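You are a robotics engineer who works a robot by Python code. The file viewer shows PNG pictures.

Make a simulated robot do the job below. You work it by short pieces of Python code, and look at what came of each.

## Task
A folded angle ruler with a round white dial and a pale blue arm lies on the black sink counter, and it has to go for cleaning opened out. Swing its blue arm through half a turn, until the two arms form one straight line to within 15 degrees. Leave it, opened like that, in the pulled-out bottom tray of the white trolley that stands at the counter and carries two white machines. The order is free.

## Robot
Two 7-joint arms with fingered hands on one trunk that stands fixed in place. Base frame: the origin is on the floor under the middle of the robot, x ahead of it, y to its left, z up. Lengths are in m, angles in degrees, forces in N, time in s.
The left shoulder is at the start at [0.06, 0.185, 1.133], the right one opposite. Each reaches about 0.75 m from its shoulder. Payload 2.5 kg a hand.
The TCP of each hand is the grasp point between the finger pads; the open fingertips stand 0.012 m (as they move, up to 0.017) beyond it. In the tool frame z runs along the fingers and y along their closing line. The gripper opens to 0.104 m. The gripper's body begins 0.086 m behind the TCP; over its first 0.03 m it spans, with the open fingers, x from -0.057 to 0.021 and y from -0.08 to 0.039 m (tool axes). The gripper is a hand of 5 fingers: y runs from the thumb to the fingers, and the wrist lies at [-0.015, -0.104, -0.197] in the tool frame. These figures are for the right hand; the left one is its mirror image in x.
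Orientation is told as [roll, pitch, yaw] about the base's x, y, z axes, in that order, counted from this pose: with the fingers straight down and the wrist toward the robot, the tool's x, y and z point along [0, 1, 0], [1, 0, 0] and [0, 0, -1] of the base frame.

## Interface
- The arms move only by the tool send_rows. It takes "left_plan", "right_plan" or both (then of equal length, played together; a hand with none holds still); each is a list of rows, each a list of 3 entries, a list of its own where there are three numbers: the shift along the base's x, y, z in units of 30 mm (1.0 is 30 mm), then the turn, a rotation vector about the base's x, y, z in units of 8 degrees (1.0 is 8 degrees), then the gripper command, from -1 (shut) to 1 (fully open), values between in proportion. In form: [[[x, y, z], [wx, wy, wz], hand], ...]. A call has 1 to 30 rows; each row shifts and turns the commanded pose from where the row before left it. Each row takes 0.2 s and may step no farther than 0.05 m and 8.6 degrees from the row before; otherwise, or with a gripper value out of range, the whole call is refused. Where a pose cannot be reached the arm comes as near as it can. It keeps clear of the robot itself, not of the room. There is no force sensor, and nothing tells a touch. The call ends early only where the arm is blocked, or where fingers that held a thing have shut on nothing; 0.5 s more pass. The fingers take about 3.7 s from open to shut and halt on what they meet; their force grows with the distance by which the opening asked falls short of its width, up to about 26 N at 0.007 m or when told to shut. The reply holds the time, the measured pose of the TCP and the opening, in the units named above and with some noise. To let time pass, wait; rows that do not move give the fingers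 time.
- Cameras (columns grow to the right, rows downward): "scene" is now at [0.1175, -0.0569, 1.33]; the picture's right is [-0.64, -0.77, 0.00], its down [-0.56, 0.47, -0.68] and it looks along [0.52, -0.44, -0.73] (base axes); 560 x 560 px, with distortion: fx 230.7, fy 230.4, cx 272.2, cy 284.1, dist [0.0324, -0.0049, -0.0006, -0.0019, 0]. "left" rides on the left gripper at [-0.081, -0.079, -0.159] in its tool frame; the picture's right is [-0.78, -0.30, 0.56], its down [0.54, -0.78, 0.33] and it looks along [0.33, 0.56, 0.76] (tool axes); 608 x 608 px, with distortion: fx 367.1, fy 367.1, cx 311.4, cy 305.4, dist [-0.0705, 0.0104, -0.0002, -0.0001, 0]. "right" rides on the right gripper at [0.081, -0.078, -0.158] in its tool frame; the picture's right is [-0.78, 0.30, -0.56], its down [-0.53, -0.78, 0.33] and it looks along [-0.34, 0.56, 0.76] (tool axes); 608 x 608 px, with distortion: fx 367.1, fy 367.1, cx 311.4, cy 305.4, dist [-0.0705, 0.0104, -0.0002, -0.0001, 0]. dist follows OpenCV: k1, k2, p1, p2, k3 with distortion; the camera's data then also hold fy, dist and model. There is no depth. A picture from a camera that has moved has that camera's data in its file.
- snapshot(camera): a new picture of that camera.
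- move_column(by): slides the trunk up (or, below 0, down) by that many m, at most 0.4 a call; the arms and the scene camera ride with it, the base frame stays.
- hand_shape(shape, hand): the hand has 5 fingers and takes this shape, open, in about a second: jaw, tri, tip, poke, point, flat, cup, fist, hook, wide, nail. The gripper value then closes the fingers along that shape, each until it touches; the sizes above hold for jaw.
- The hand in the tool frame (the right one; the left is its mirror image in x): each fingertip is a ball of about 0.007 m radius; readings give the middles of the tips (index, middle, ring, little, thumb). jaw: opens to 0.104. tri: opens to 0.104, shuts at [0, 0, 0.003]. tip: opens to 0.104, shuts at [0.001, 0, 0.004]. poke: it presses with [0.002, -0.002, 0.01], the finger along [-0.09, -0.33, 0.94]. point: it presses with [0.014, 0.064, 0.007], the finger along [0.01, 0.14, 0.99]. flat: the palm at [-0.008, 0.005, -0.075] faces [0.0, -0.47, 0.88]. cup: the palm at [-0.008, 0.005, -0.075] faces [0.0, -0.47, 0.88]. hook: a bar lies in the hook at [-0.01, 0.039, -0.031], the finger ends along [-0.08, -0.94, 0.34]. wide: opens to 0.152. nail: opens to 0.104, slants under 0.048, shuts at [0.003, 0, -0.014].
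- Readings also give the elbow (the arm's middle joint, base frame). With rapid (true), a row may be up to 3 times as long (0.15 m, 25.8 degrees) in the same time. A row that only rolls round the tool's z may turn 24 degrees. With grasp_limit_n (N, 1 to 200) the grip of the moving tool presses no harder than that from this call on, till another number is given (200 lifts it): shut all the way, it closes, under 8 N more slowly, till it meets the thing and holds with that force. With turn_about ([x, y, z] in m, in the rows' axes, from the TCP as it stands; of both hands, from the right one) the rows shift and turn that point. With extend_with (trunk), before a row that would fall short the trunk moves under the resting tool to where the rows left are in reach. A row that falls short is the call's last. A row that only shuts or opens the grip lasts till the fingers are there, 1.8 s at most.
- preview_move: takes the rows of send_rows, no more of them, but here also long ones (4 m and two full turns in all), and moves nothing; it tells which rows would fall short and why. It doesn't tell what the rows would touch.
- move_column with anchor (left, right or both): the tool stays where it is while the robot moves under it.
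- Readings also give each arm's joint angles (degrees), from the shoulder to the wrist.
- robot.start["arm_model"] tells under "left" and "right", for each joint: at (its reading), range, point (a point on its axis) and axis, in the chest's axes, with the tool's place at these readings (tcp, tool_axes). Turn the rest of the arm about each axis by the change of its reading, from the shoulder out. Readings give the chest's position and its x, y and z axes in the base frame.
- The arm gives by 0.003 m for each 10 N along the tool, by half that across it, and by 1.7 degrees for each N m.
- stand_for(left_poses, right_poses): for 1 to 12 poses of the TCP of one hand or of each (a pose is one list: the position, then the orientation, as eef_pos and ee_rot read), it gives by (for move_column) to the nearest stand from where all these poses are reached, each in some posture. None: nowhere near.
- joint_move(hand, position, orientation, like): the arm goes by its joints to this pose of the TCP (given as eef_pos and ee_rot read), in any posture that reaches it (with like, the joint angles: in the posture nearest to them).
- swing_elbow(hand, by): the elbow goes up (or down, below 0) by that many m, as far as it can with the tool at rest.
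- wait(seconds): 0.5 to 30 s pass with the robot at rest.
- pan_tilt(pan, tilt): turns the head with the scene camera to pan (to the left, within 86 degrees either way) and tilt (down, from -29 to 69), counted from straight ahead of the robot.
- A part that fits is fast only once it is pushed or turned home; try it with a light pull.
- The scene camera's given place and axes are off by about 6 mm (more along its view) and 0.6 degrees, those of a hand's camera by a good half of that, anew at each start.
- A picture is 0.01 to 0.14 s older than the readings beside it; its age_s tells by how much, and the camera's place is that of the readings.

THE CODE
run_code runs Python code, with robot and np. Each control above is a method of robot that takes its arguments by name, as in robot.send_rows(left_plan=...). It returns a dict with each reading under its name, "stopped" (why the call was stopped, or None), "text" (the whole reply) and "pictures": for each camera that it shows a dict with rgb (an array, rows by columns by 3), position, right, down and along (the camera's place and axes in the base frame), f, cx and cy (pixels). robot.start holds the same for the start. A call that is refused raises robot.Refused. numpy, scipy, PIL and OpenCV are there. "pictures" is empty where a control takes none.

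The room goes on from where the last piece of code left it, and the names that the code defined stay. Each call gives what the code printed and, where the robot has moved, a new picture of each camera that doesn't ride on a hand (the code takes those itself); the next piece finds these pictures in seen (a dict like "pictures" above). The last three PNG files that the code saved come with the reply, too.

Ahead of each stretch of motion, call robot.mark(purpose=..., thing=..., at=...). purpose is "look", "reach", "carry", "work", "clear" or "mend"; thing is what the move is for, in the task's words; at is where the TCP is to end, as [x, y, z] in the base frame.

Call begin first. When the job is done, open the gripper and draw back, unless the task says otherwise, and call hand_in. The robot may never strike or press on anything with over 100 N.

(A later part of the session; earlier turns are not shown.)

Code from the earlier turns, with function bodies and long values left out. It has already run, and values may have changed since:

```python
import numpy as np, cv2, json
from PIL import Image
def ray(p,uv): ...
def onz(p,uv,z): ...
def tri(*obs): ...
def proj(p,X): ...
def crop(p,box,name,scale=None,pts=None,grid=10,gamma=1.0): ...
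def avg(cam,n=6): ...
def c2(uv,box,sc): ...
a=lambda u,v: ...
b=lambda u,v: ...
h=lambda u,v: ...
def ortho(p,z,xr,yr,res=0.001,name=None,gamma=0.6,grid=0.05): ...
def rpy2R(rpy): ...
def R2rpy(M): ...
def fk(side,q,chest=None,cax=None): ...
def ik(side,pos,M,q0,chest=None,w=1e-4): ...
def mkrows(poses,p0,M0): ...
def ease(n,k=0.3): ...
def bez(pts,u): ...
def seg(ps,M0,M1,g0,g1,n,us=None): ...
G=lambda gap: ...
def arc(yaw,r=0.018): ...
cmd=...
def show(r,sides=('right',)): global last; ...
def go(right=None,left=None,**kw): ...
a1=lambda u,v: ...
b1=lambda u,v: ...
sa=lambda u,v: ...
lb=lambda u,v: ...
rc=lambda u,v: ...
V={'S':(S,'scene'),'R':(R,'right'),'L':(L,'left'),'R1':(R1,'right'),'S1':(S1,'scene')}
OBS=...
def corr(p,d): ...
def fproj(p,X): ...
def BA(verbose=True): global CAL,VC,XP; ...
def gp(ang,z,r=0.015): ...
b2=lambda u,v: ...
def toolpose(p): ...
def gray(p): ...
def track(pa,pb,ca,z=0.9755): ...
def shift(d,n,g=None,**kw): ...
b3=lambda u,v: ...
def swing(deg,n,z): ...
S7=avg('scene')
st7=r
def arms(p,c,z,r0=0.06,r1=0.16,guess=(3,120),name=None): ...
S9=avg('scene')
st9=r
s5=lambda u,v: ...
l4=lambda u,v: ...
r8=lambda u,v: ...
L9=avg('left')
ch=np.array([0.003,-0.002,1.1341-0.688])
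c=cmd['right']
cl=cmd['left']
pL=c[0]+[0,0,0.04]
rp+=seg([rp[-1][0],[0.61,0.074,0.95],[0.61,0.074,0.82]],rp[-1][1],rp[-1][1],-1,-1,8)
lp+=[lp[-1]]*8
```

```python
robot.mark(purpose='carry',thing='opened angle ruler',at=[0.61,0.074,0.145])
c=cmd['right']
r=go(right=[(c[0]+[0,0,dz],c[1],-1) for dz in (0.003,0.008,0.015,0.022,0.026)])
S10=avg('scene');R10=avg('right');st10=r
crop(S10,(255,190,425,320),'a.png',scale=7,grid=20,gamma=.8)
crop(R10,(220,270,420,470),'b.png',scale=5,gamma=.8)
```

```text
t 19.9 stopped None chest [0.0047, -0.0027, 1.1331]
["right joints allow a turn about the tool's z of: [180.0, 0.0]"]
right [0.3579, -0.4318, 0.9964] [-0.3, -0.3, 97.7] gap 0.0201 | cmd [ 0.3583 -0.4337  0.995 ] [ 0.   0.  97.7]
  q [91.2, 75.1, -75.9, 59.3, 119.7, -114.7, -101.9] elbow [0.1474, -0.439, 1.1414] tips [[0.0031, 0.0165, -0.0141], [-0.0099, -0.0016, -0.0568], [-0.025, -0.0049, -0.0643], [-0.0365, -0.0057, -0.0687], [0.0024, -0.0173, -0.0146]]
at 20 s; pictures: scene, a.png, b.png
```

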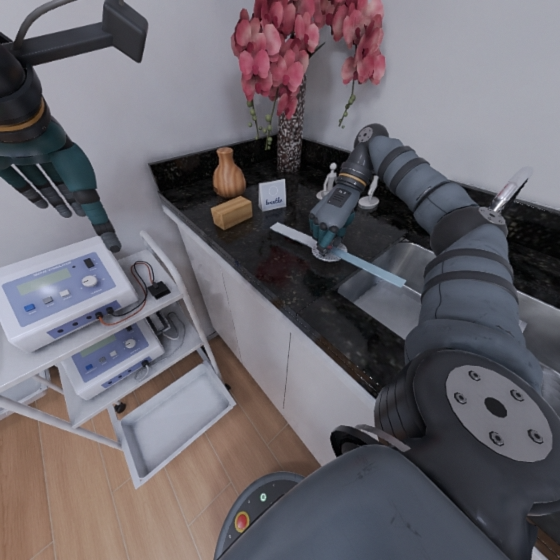

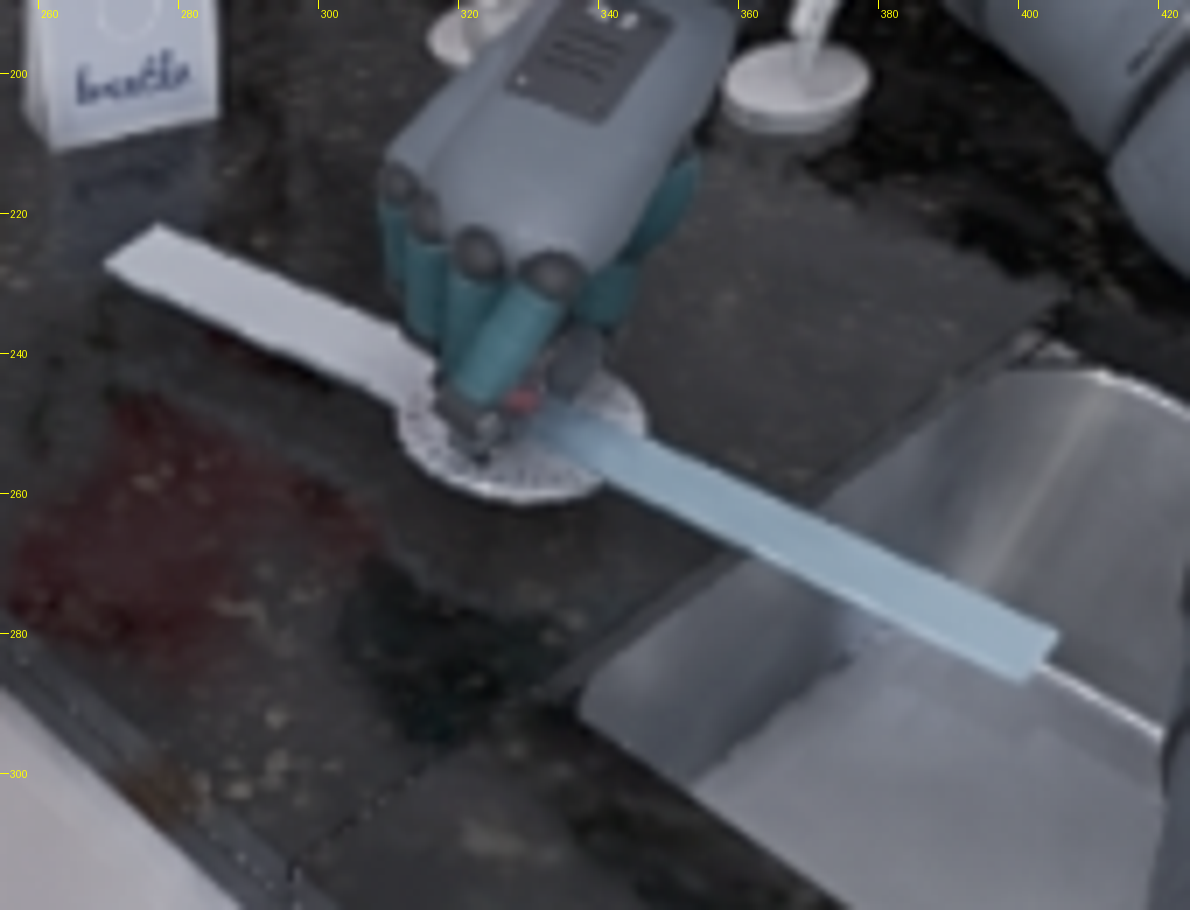

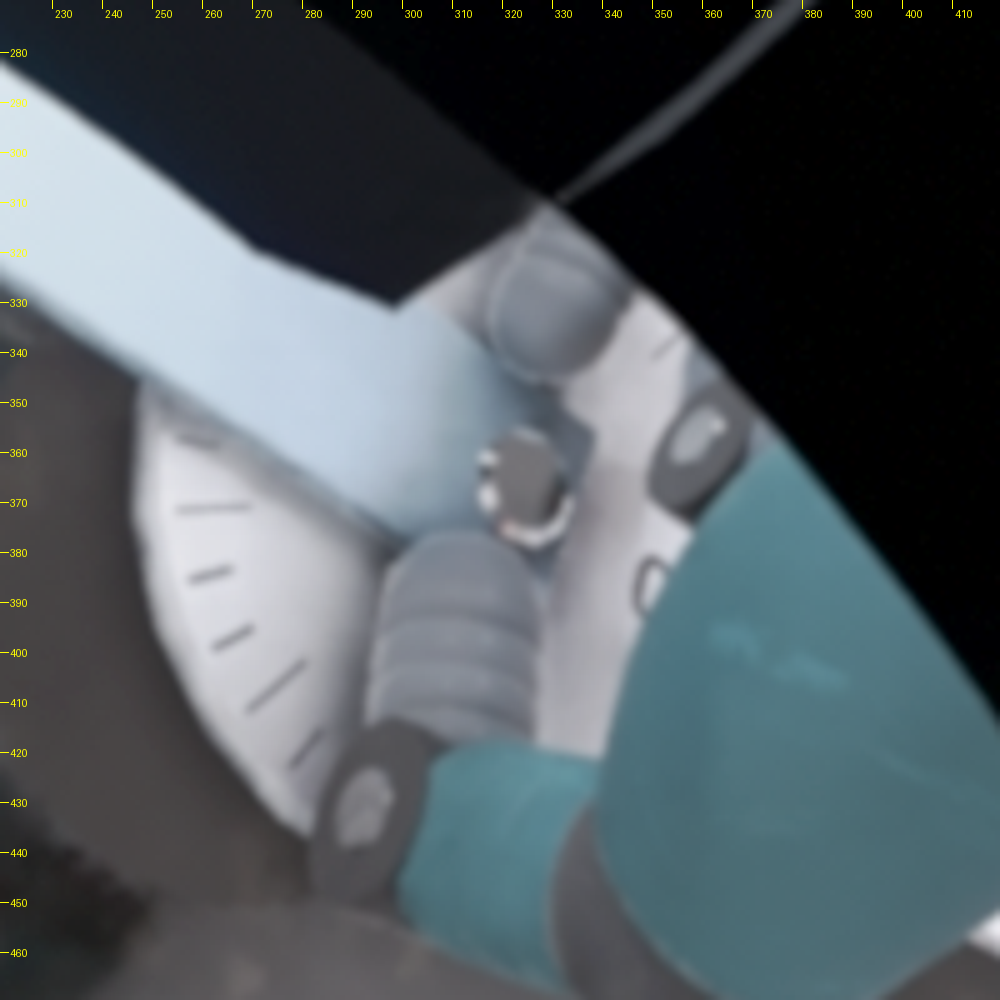

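```python
def rings(p,st,name,rad=0.045):
    _,_,pts,ax=fk('right',st['right_joint angles'],st['chest position'],st['chest axes']);pp=[]
    for A,B in ((pts[1],pts[3]),(pts[3],pts[5])):
        d=(B-A)/np.linalg.norm(B-A)
        for u in np.linspace(0,1,15):
            C=A+(B-A)*u;n=np.cross(d,C-p['position']);n/=np.linalg.norm(n);pp+=[C+rad*n,C-rad*n,C]
    crop(p,(280,130,560,480),name,scale=3,grid=50,gamma=.55,pts=fproj(p,np.array(pp)))
rings(corr(S9,CAL['scene']),st9,'a.png');rings(corr(S7,CAL['scene']),st7,'b.png')
robot.mark(purpose='look',thing='bottom tray of the white trolley',at=cmd['right'][0].tolist())
r=robot.pan_tilt(pan=5,tilt=52);show(r)
```

```text
t 21.4 stopped None chest [0.0047, -0.0027, 1.133]
right [0.3578, -0.4319, 0.9963] [-0.3, -0.3, 97.7] gap 0.02 | cmd [ 0.3583 -0.4337  0.995 ] [ 0.   0.  97.7]
  q [91.2, 75.1, -75.9, 59.3, 119.7, -114.7, -102.0] elbow [0.1474, -0.439, 1.1414] tips [[0.002, 0.0187, -0.0144], [-0.0091, -0.0028, -0.0586], [-0.0247, -0.004, -0.065], [-0.0376, -0.0052, -0.0695], [0.0024, -0.0173, -0.0146]]
at 21 s; pictures: scene, a.png, b.png
```

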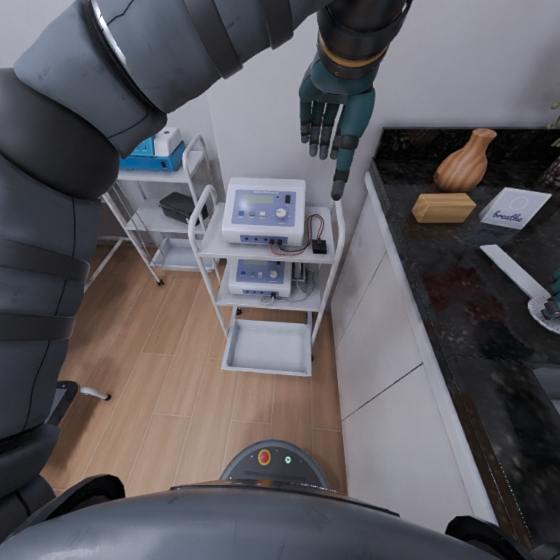

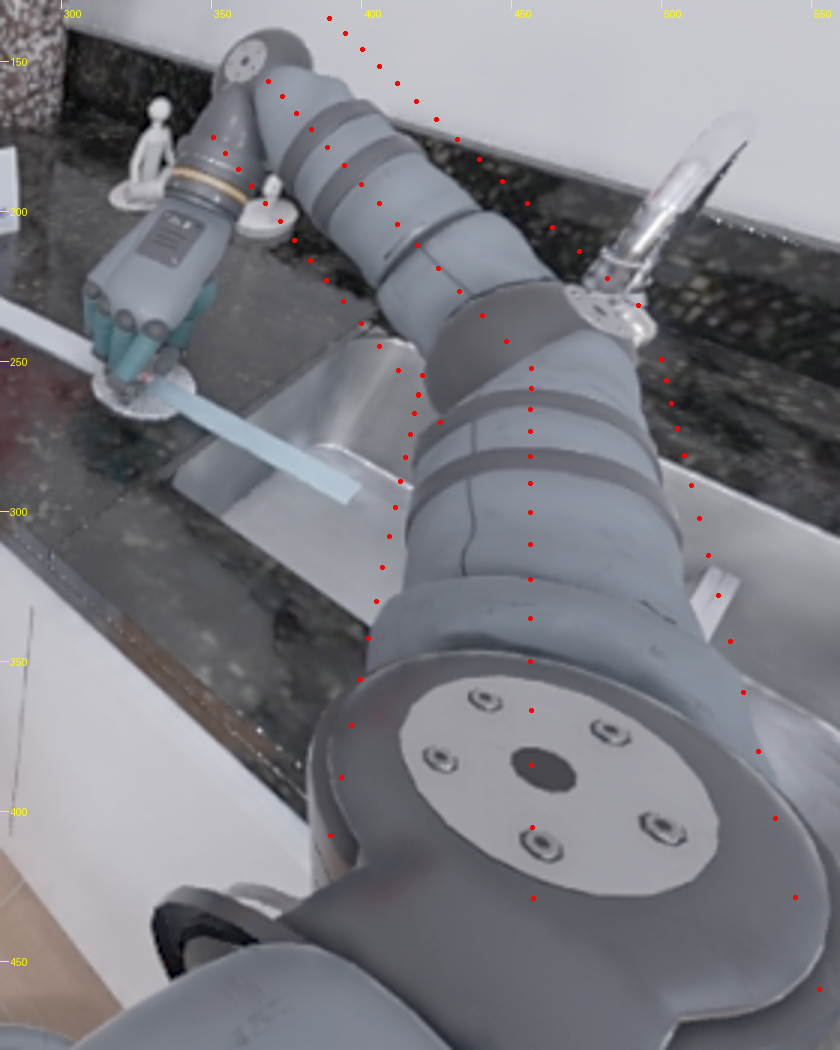

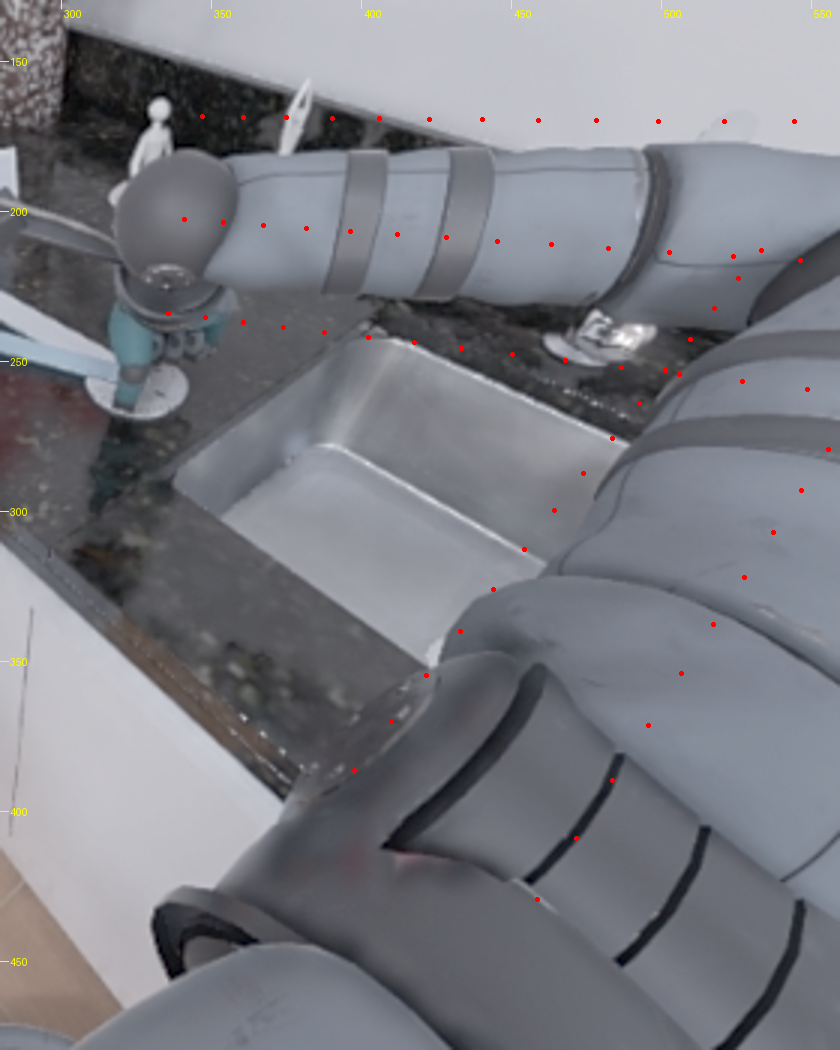

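```python
S11=avg('scene')
c=cmd['right'];cl=cmd['left']
rp=seg([c[0],[0.37,-0.37,1.045],[0.46,-0.12,1.04],[0.52,0.09,1.0]],c[1],rpy2R([0,0,22]),-1,-1,24)
lp=seg([cl[0],[0.49,0.15,1.165],[0.45,0.36,1.165]],cl[1],rpy2R([0,0,-20]),1,1,22);lp+=[lp[-1]]*2
t=robot.preview_move(right_plan=mkrows(rp,c[0],c[1]),left_plan=mkrows(lp,cl[0],cl[1]))['text'];print(t)
if t.startswith('every row'):
    robot.mark(purpose='carry',thing='opened angle ruler',at=[0.61,0.074,0.145])
    r=go(right=rp,left=lp)
    R12=avg('right');S12=avg('scene');L12=avg('left');st12=r
    Image.fromarray(R12['rgb']).resize((1216,1216),Image.LANCZOS).save('a.png')
    Image.fromarray(L12['rgb']).resize((1216,1216),Image.LANCZOS).save('b.png')
```

```text
every row is in reach
left fingertips at the last pose, as now bent (base frame): [[0.502, 0.336, 1.163], [0.508, 0.351, 1.162], [0.515, 0.367, 1.166], [0.517, 0.382, 1.185], [0.394, 0.382, 1.164]]
right fingertips at the last pose, as now bent (base frame): [[0.534, 0.1, 1.014], [0.518, 0.082, 1.058], [0.523, 0.067, 1.065], [0.527, 0.055, 1.07], [0.501, 0.087, 1.015]]
t 27.3 stopped None chest [0.005, 0.0022, 1.1336]
["left joints allow a turn about the tool's z of: [50.0, -130.0]", "right joints allow a turn about the tool's z of: [60.0, -70.0]"]
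right [0.5175, 0.0902, 1.0003] [0.2, -0.2, 22.1] gap 0.02 | cmd [0.52 0.09 1.  ] [ 0.  0. 22.]
  q [99.4, 8.0, -88.8, 80.4, 69.0, -70.7, 54.8] elbow [0.3271, -0.2039, 1.1789] tips [[0.002, 0.0187, -0.0144], [-0.0091, -0.0028, -0.0586], [-0.0247, -0.004, -0.065], [-0.0376, -0.0052, -0.0695], [0.0024, -0.0173, -0.0146]]
left [0.4488, 0.3616, 1.1664] [-0.2, 0.0, -20.0] gap 0.1037 | cmd [0.45  0.36  1.165] [  0.   0. -20.]
  q [109.7, 66.8, -62.7, 77.4, 93.0, -99.0, -5.6] elbow [0.1762, 0.4244, 1.1817] tips [[-0.0063, 0.0585, 0.0029], [0.0118, 0.0584, 0.0043], [0.0276, 0.0601, 0.0], [0.0433, 0.0574, -0.0193], [-0.0003, -0.0589, 0.0017]]
at 27 s; pictures: scene, a.png, b.png
```

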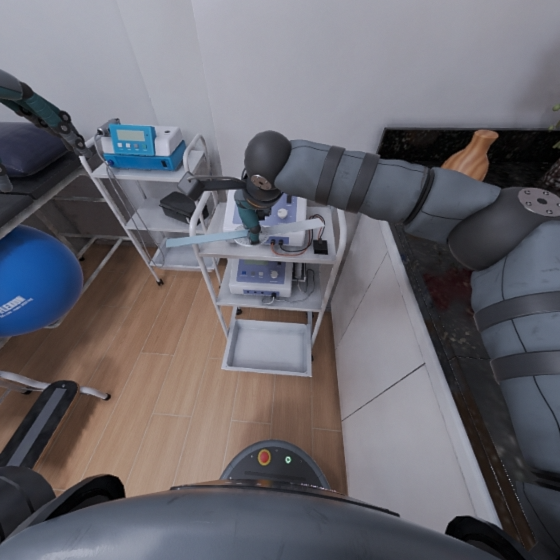

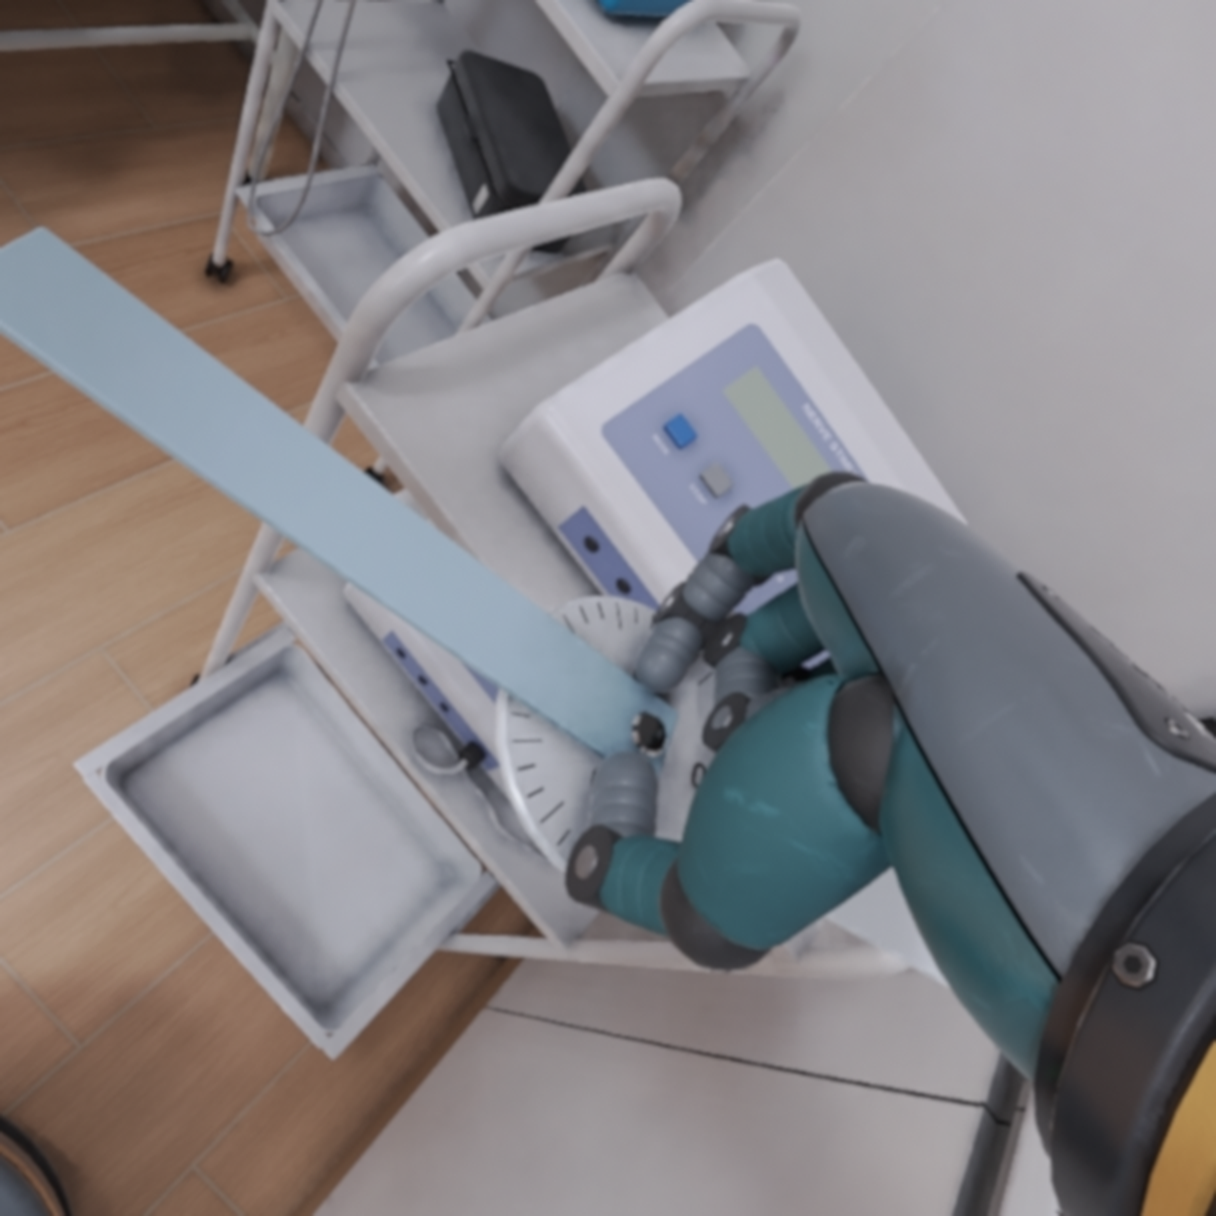

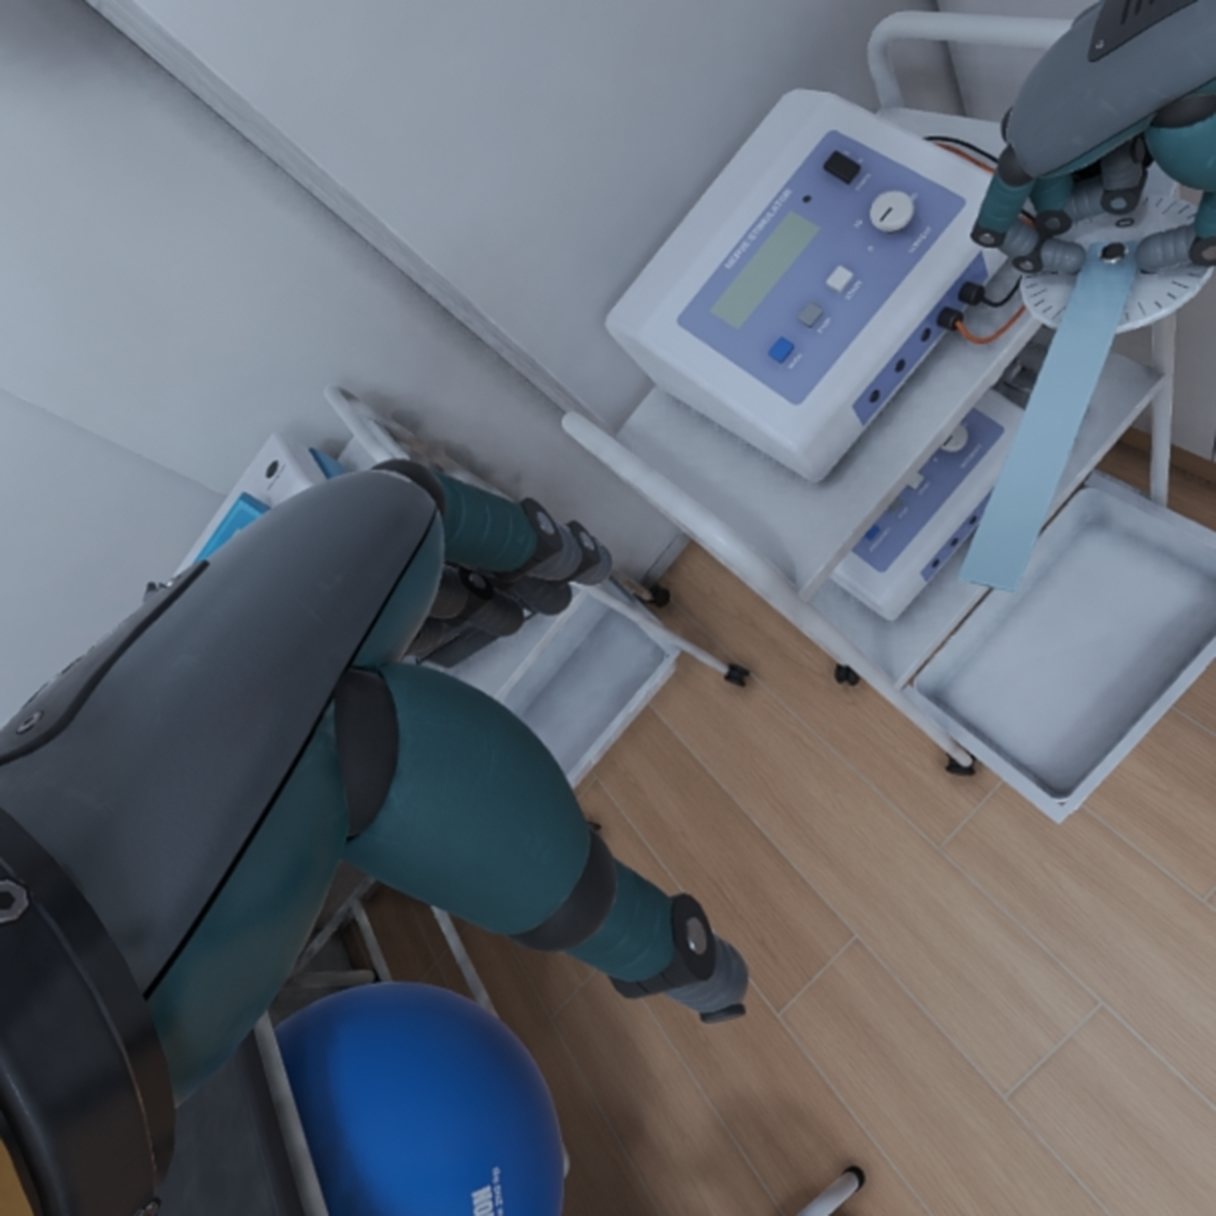

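```python
crop(S11,(210,290,350,430),'a.png',scale=8);crop(R12,(20,270,300,550),'b.png',scale=4,grid=20);crop(L12,(420,170,608,430),'c.png',scale=5,grid=20)
Sc=corr(S11,CAL['scene']);Rc=corr(R12,CAL['right'])
print('seam top',*tri((Sc,(423,363)),(VC['S'],h(581,666)),(VC['L'],h(1099,450))))
print('seam bottom',*tri((Sc,(342,419)),(VC['S'],h(566,830)),(VC['L'],h(1122,700)),(Rc,h(486,1007))))
for z in [0.9,0.93,0.95,0.975]: print(z,onz(VC['R'],h(300,580),z),onz(Sc,(423,363),z),onz(Sc,(437,360),z))
```

```text
seam top [ 0.2264 -0.0849  1.295 ] [0.0895, 0.0875, 0.17]
seam bottom [ 0.4236 -0.2037  0.4508] [0.1469, 0.155, 0.153, 0.1626]
0.9 [ 0.3649 -0.254   0.9   ] [ 0.3038 -0.2535  0.9   ] [ 0.3118 -0.2803  0.9   ]
0.93 [ 0.3513 -0.2549  0.93  ] [ 0.2916 -0.2354  0.93  ] [ 0.299  -0.2604  0.93  ]
0.95 [ 0.3423 -0.2555  0.95  ] [ 0.2835 -0.2233  0.95  ] [ 0.2905 -0.2471  0.95  ]
0.975 [ 0.331  -0.2563  0.975 ] [ 0.2733 -0.2083  0.975 ] [ 0.2799 -0.2304  0.975 ]
at 27 s; pictures: a.png, b.png, c.png
```

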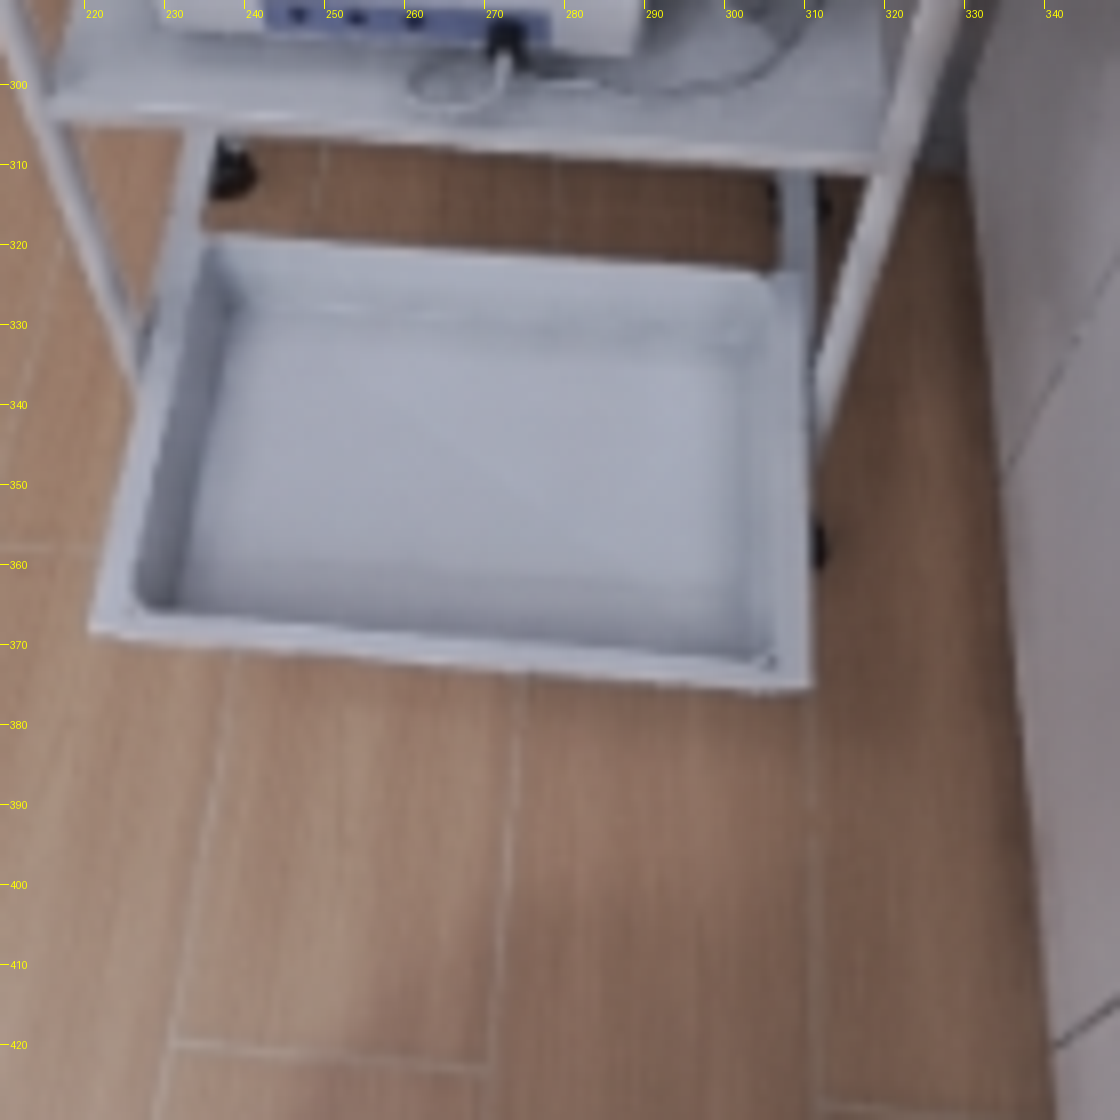

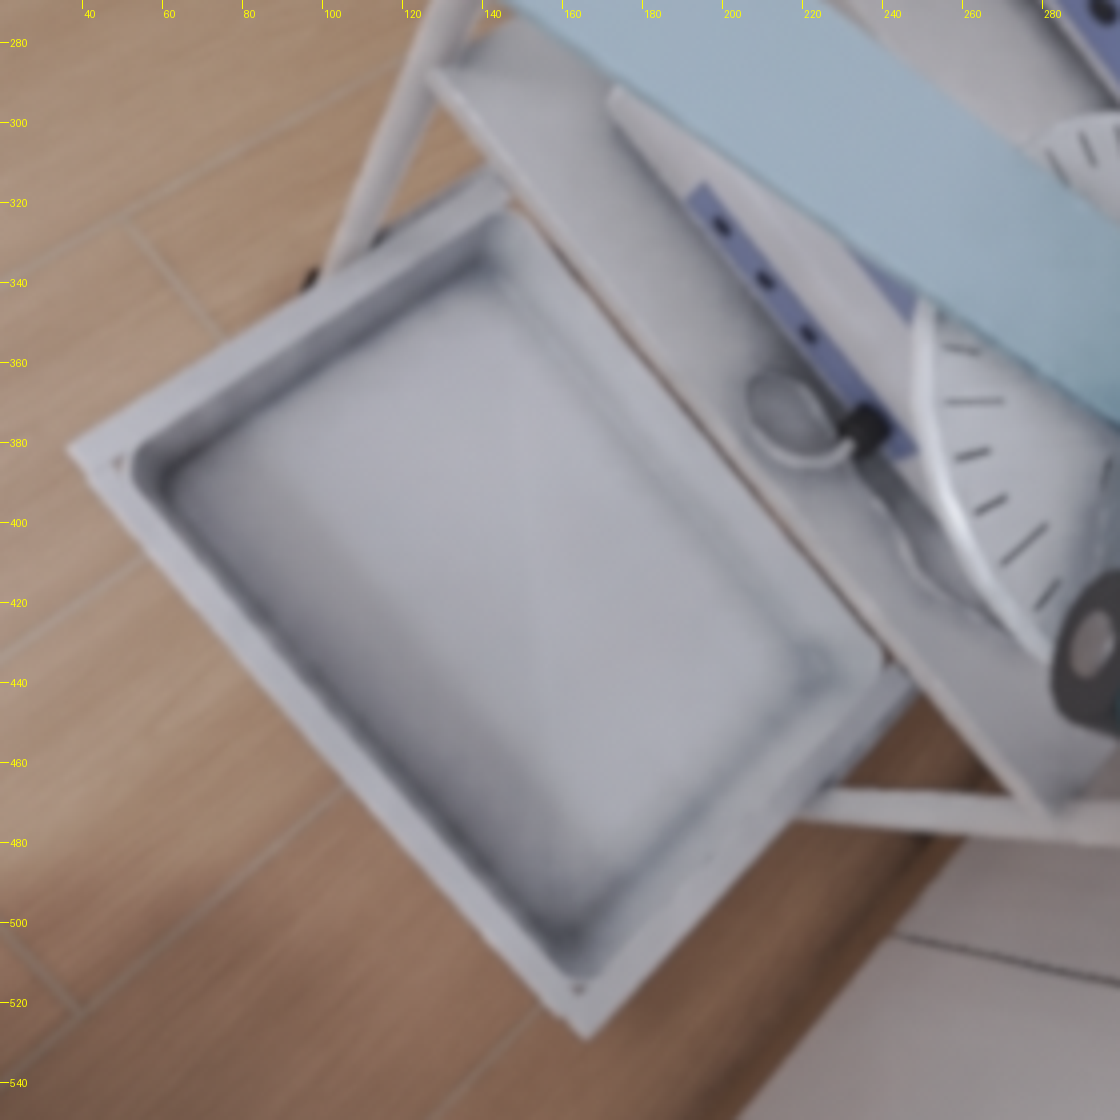

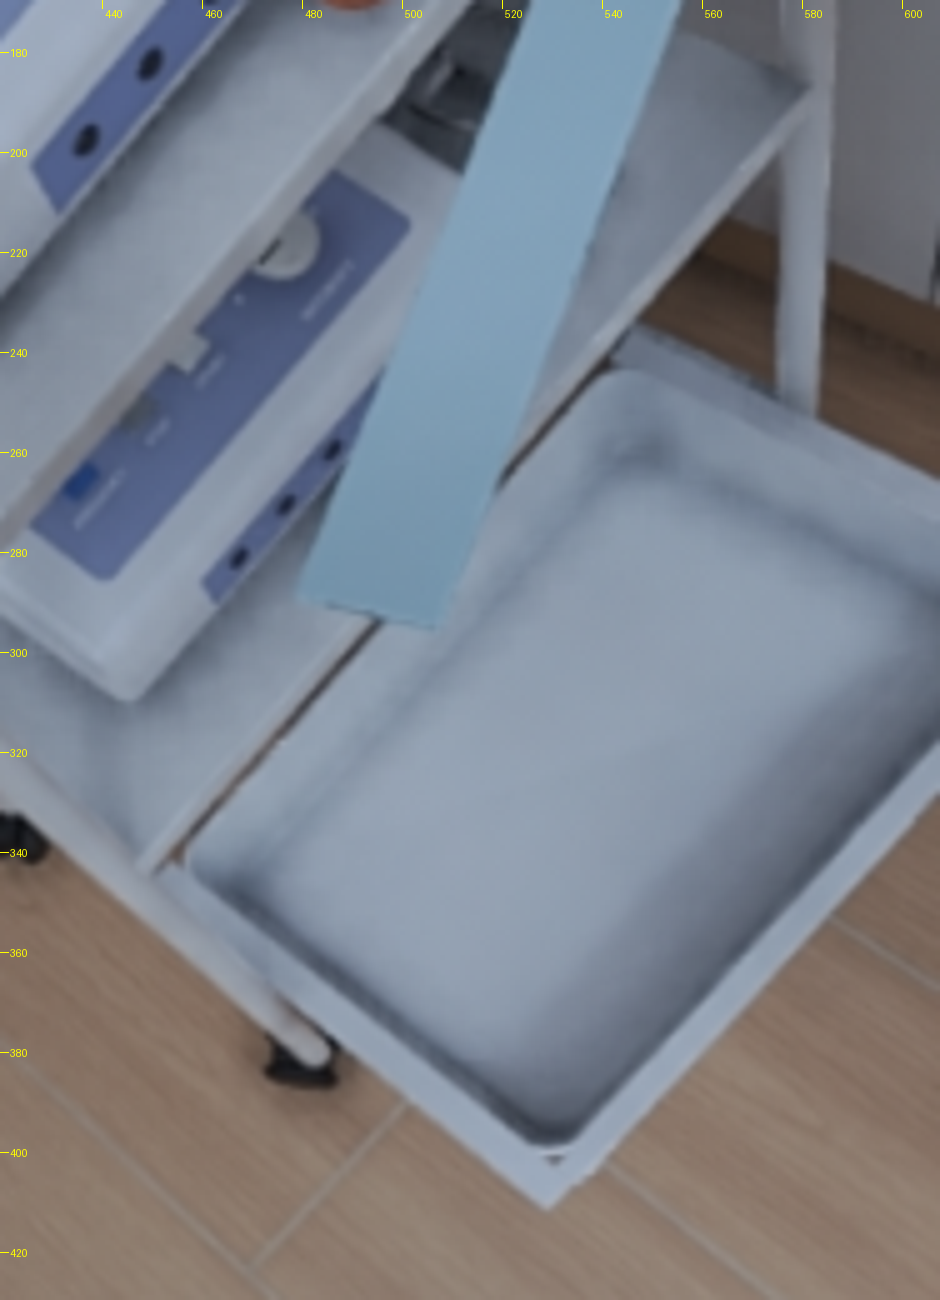

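```python
s8=lambda u,v:c2((u,v),(210,290),8);r4=lambda u,v:c2((u,v),(20,270),4);l5=lambda u,v:c2((u,v),(420,170),5)
V['S11']=(S11,'scene');V['R12']=(R12,'right');V['L12']=(L12,'left')
OBS['trayFR'].update(S11=s8(814,692),R12=r4(586,1042));OBS['trayhole'].update(S11=s8(769,663),R12=r4(579,989))
OBS['trayFL'].update(S11=s8(88,635),R12=r4(65,449),L12=l5(548,1212));OBS['trayhole2'].update(R12=r4(118,463),L12=l5(555,1159))
OBS['hole1'].update(R12=r4(722,226),L12=l5(238,557),S11=s8(298,15));OBS['hole2'].update(R12=r4(765,279),L12=l5(287,504),S11=s8(357,18))
OBS['midFL'].update(R12=r4(427,72),L12=l5(137,866));OBS['midFR'].update(R12=r4(1055,818),L12=l5(808,88))
OBS['th1'].update(R12=h(591,544),L12=h(875,396));OBS['th2'].update(R12=h(623,585),L12=h(900,365));OBS['led']['L12']=h(807,199)
OBS['floorT']={'S':sa(108,978),'L':lb(130,722),'R12':r4(120,218),'L12':l5(247,1267)}
OBS['floorT2']={'L':h(936,1071),'S11':s8(172,1042)};OBS['floorT3']={'L':h(1059,1025),'S11':s8(491,1073),'R12':r4(84,1012)}
OBS['seamBt']={'L':h(1099,450),'R12':h(986,1104)};OBS['seamBb']={'L':h(1122,700),'R12':h(486,1007)}
OBS['topFL']={'R12':h(345,381),'L12':h(797,592)}
BA(False)
for k in ['trayFR','trayFL','trayhole','trayhole2','midFL','midFR','topFL','topFR','floorT','floorT2','floorT3','seamBt','seamBb','270']: print(k,XP[k],tri(*[(VC[v],uv) for v,uv in OBS[k].items()])[1])
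print('floor BR',*tri((VC['R12'],r4(808,672)),(VC['L12'],l5(640,450)),(VC['S11'],s8(738,345)),(VC['L'],lb(682,178))))
print('floor BL',*tri((VC['R12'],r4(478,275)),(VC['L12'],l5(255,885)),(VC['S11'],s8(237,305)),(VC['L'],lb(200,440))))
```

```text
cost 216.214153085706 {'scene': array([-0.0011, -0.0002, -0.0068,  0.0094, -0.0017,  0.0077]), 'right': array([-0.0015, -0.0003, -0.0048, -0.0078,  0.0022, -0.0004]), 'left': array([ 0.0001, -0.0006,  0.0051, -0.0077, -0.0022, -0.0021])}
trayFR [ 0.4736 -0.1392  0.224 ] [0.0005, 0.0023, 0.0004, 0.0007, 0.0025]
trayFL [0.4738 0.2852 0.2277] [0.0014, 0.0009, 0.0015, 0.0013, 0.0006]
trayhole [ 0.4872 -0.1144  0.2284] [0.0007, 0.0014, 0.0002, 0.0007, 0.0015]
trayhole2 [0.4877 0.263  0.2303] [0.0002, 0.0005, 0.0017, 0.0011]
midFL [0.6431 0.289  0.5302] [0.0009, 0.0004, 0.0018, 0.0007, 0.0011]
midFR [ 0.6464 -0.1417  0.5273] [0.0028, 0.0019, 0.0022, 0.0013]
topFL [0.6451 0.2883 0.8176] [0.0003, 0.0003]
topFR [ 0.6504 -0.1426  0.8042] [0.0006, 0.0006]
floorT [0.5997 0.4298 0.0211] [0.0066, 0.0068, 0.0009, 0.0017]
floorT2 [0.3008 0.2309 0.0035] [0.0015, 0.0015]
floorT3 [ 0.3019  0.0363 -0.0117] [0.001, 0.0012, 0.0011]
seamBt [ 0.6256 -0.2643  0.8757] [0.009, 0.009]
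seamBb [ 0.6499 -0.2785  0.1238] [0.0039, 0.0039]
270 [ 0.3636 -0.4491  0.9786] [0.0005, 0.0002, 0.0002, 0.0003]
floor BR [ 0.7149 -0.0982  0.1723] [0.0033, 0.001, 0.0024, 0.0025]
floor BL [0.713  0.2432 0.1789] [0.0007, 0.0008, 0.0031, 0.0035]
at 27 s; pictures: none, as the robot has not moved
```

```python
robot.mark(purpose='carry',thing='opened angle ruler',at=[0.61,0.074,0.165])
r=robot.swing_elbow(hand='right',by=-0.11);show(r)
R13=avg('right',3);crop(R13,(220,270,420,470),'b.png',scale=4,gamma=.8)
```

```text
t 28.6 stopped None chest [0.0046, 0.003, 1.1329]
right [0.5163, 0.0905, 1.0002] [-0.3, 0.0, 22.0] gap 0.02 | cmd [0.52 0.09 1.  ] [ 0.  0. 22.]
  q [75.0, -0.7, -54.0, 80.0, 39.3, -93.3, 38.5] elbow [0.3233, -0.1668, 1.0726] tips [[0.002, 0.0187, -0.0144], [-0.0091, -0.0028, -0.0586], [-0.0247, -0.004, -0.065], [-0.0376, -0.0052, -0.0695], [0.0012, -0.0162, -0.0153]]
at 29 s; pictures: scene, b.png
```

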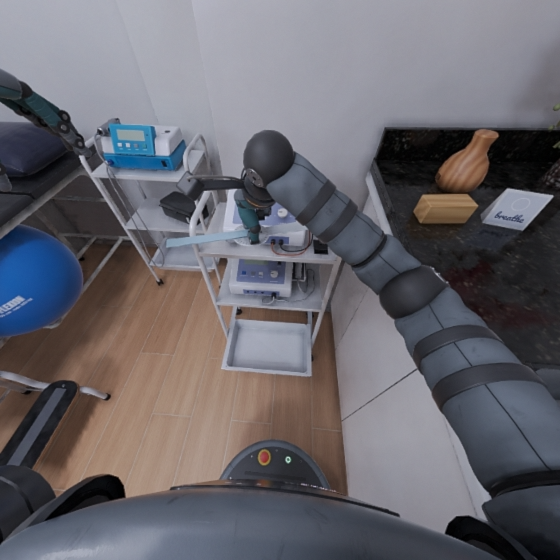

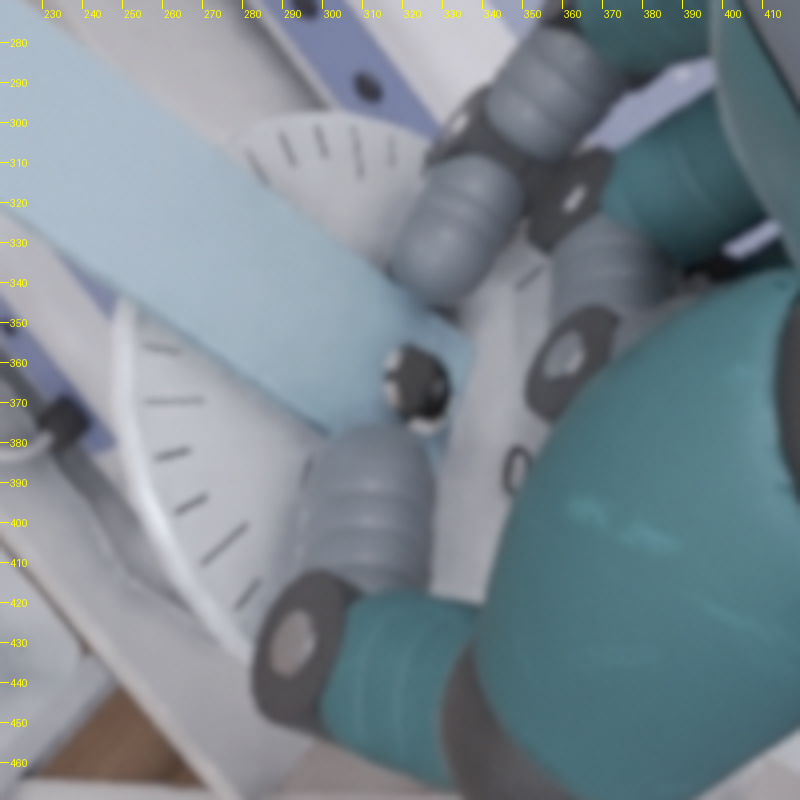

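```python
def column(by):
    z0=last['chest position'][2]
    r=robot.move_column(by=by)
    for sd in cmd: cmd[sd][0]=np.array(r[sd+'_eef_pos'])
    show(r,('right','left'));print(r['trunk travel left (down, up)']);return r
r=column(-0.36)
R14=avg('right');S14=avg('scene');L14=avg('left');st14=r
Image.fromarray(R14['rgb']).resize((1216,1216),Image.LANCZOS).save('a.png')
```

```text
t 33.4 stopped None chest [0.004, 0.0014, 0.7737]
right [0.5159, 0.09, 0.6409] [-0.4, -0.1, 22.0] gap 0.0196 | cmd [0.5159 0.09   0.6409] [ 0.  0. 22.]
  q [74.7, -1.1, -53.3, 79.7, 38.6, -93.7, 37.9] elbow [0.323, -0.1655, 0.7136] tips [[0.002, 0.0187, -0.0144], [-0.0091, -0.0028, -0.0586], [-0.0247, -0.004, -0.065], [-0.0364, -0.0039, -0.0705], [0.0038, -0.0163, -0.0149]]
left [0.4472, 0.361, 0.808] [-0.2, 0.0, -20.0] gap 0.1037 | cmd [0.4472 0.361  0.808 ] [  0.   0. -20.]
  q [110.4, 66.4, -63.4, 76.8, 93.1, -99.0, -5.9] elbow [0.1727, 0.4248, 0.8265] tips [[-0.0063, 0.0585, 0.0029], [0.0118, 0.0584, 0.0043], [0.0276, 0.0601, 0.0], [0.0433, 0.0574, -0.0193], [-0.0003, -0.0589, 0.0017]]
[-0.328, 0.522]
at 33 s; pictures: scene, a.png
```

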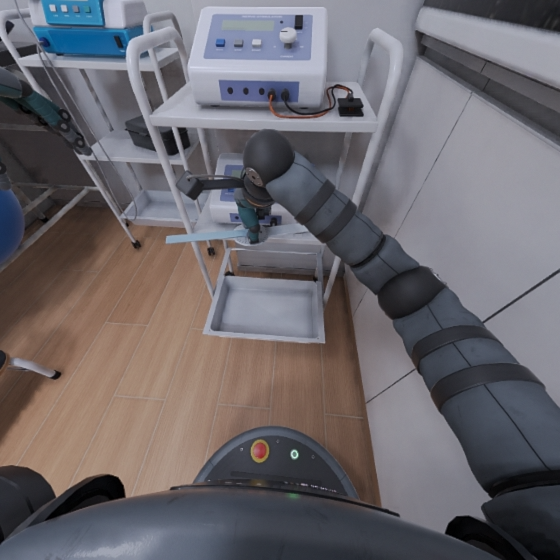

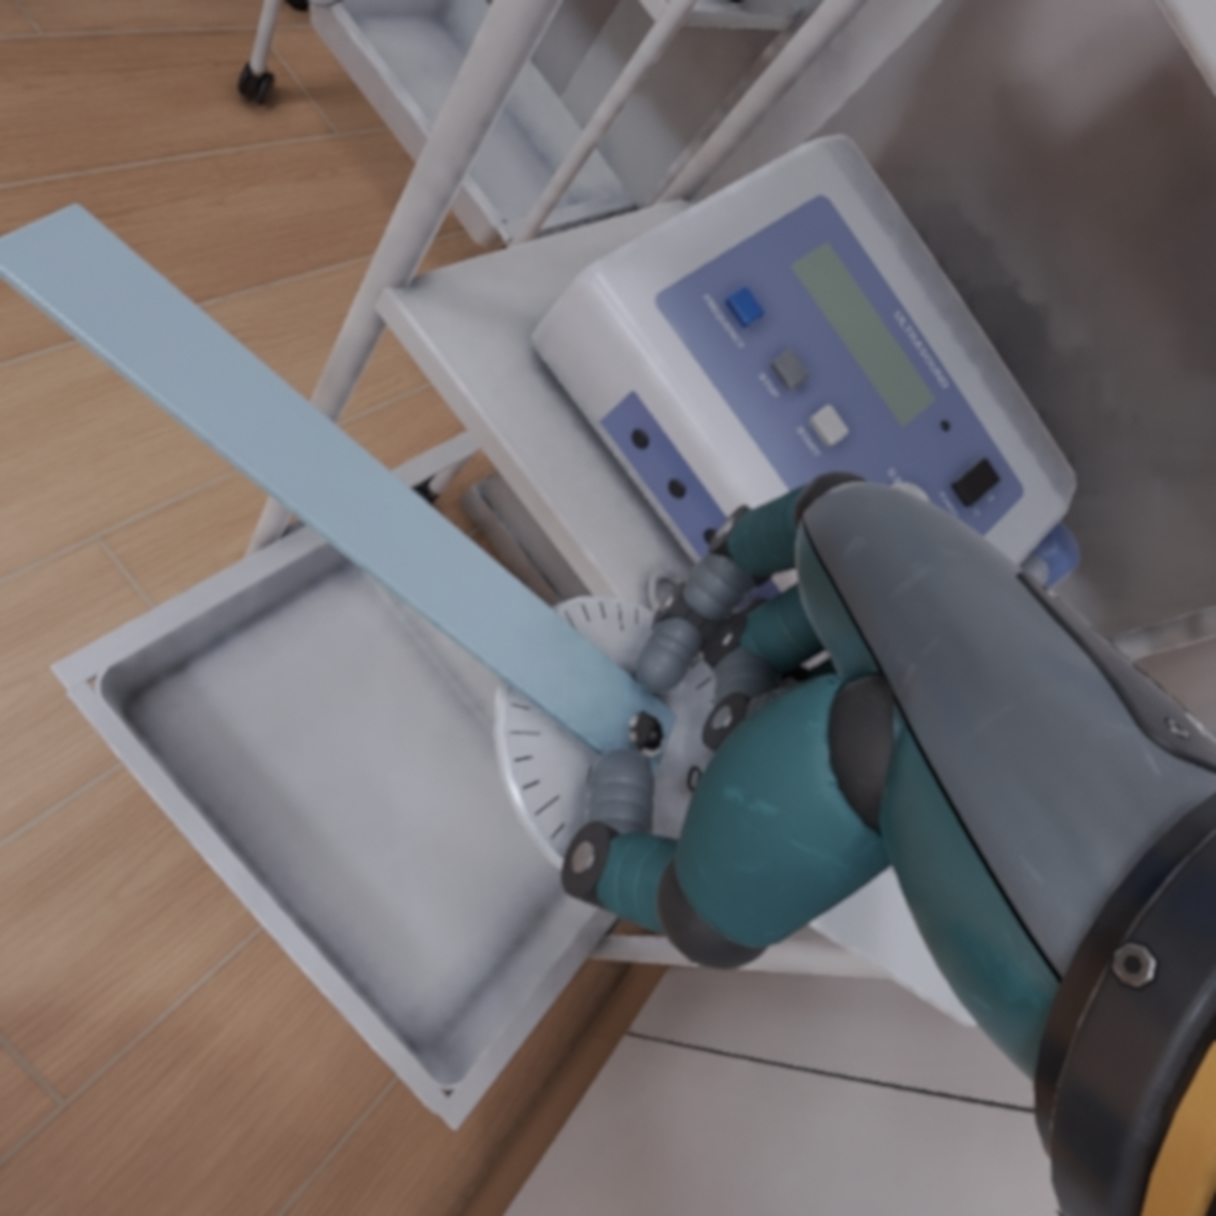

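```python
r=column(-0.32)
R15=avg('right',3);S15=avg('scene',3);L15=avg('left',3);st15=r
Image.fromarray(R15['rgb']).resize((1216,1216),Image.LANCZOS).save('a.png',compress_level=1)
Image.fromarray(L15['rgb']).resize((1216,1216),Image.LANCZOS).save('b.png',compress_level=1)
crop(S15,(140,130,380,310),'c.png',scale=5,grid=20)
```

```text
t 37.7 stopped None chest [0.0018, 0.001, 0.4533]
right [0.5158, 0.0891, 0.3215] [-0.4, -0.1, 22.0] gap 0.0197 | cmd [0.5158 0.0891 0.3215] [ 0.  0. 22.]
  q [74.8, -1.2, -53.3, 79.3, 38.5, -93.4, 37.7] elbow [0.3223, -0.1653, 0.3923] tips [[0.0039, 0.0185, -0.0141], [-0.0091, -0.0028, -0.0586], [-0.0247, -0.004, -0.065], [-0.0364, -0.0039, -0.0705], [0.0038, -0.0163, -0.0149]]
left [0.4484, 0.361, 0.488] [-0.2, 0.0, -20.0] gap 0.1037 | cmd [0.4484 0.361  0.488 ] [  0.   0. -20.]
  q [110.2, 66.4, -63.3, 76.6, 93.0, -98.9, -6.1] elbow [0.1731, 0.4258, 0.5041] tips [[-0.0063, 0.0585, 0.0029], [0.0118, 0.0584, 0.0043], [0.0276, 0.0601, 0.0], [0.0433, 0.0574, -0.0193], [-0.0003, -0.0589, 0.0017]]
[-0.008, 0.842]
at 38 s; pictures: scene, a.png, b.png, c.png
```

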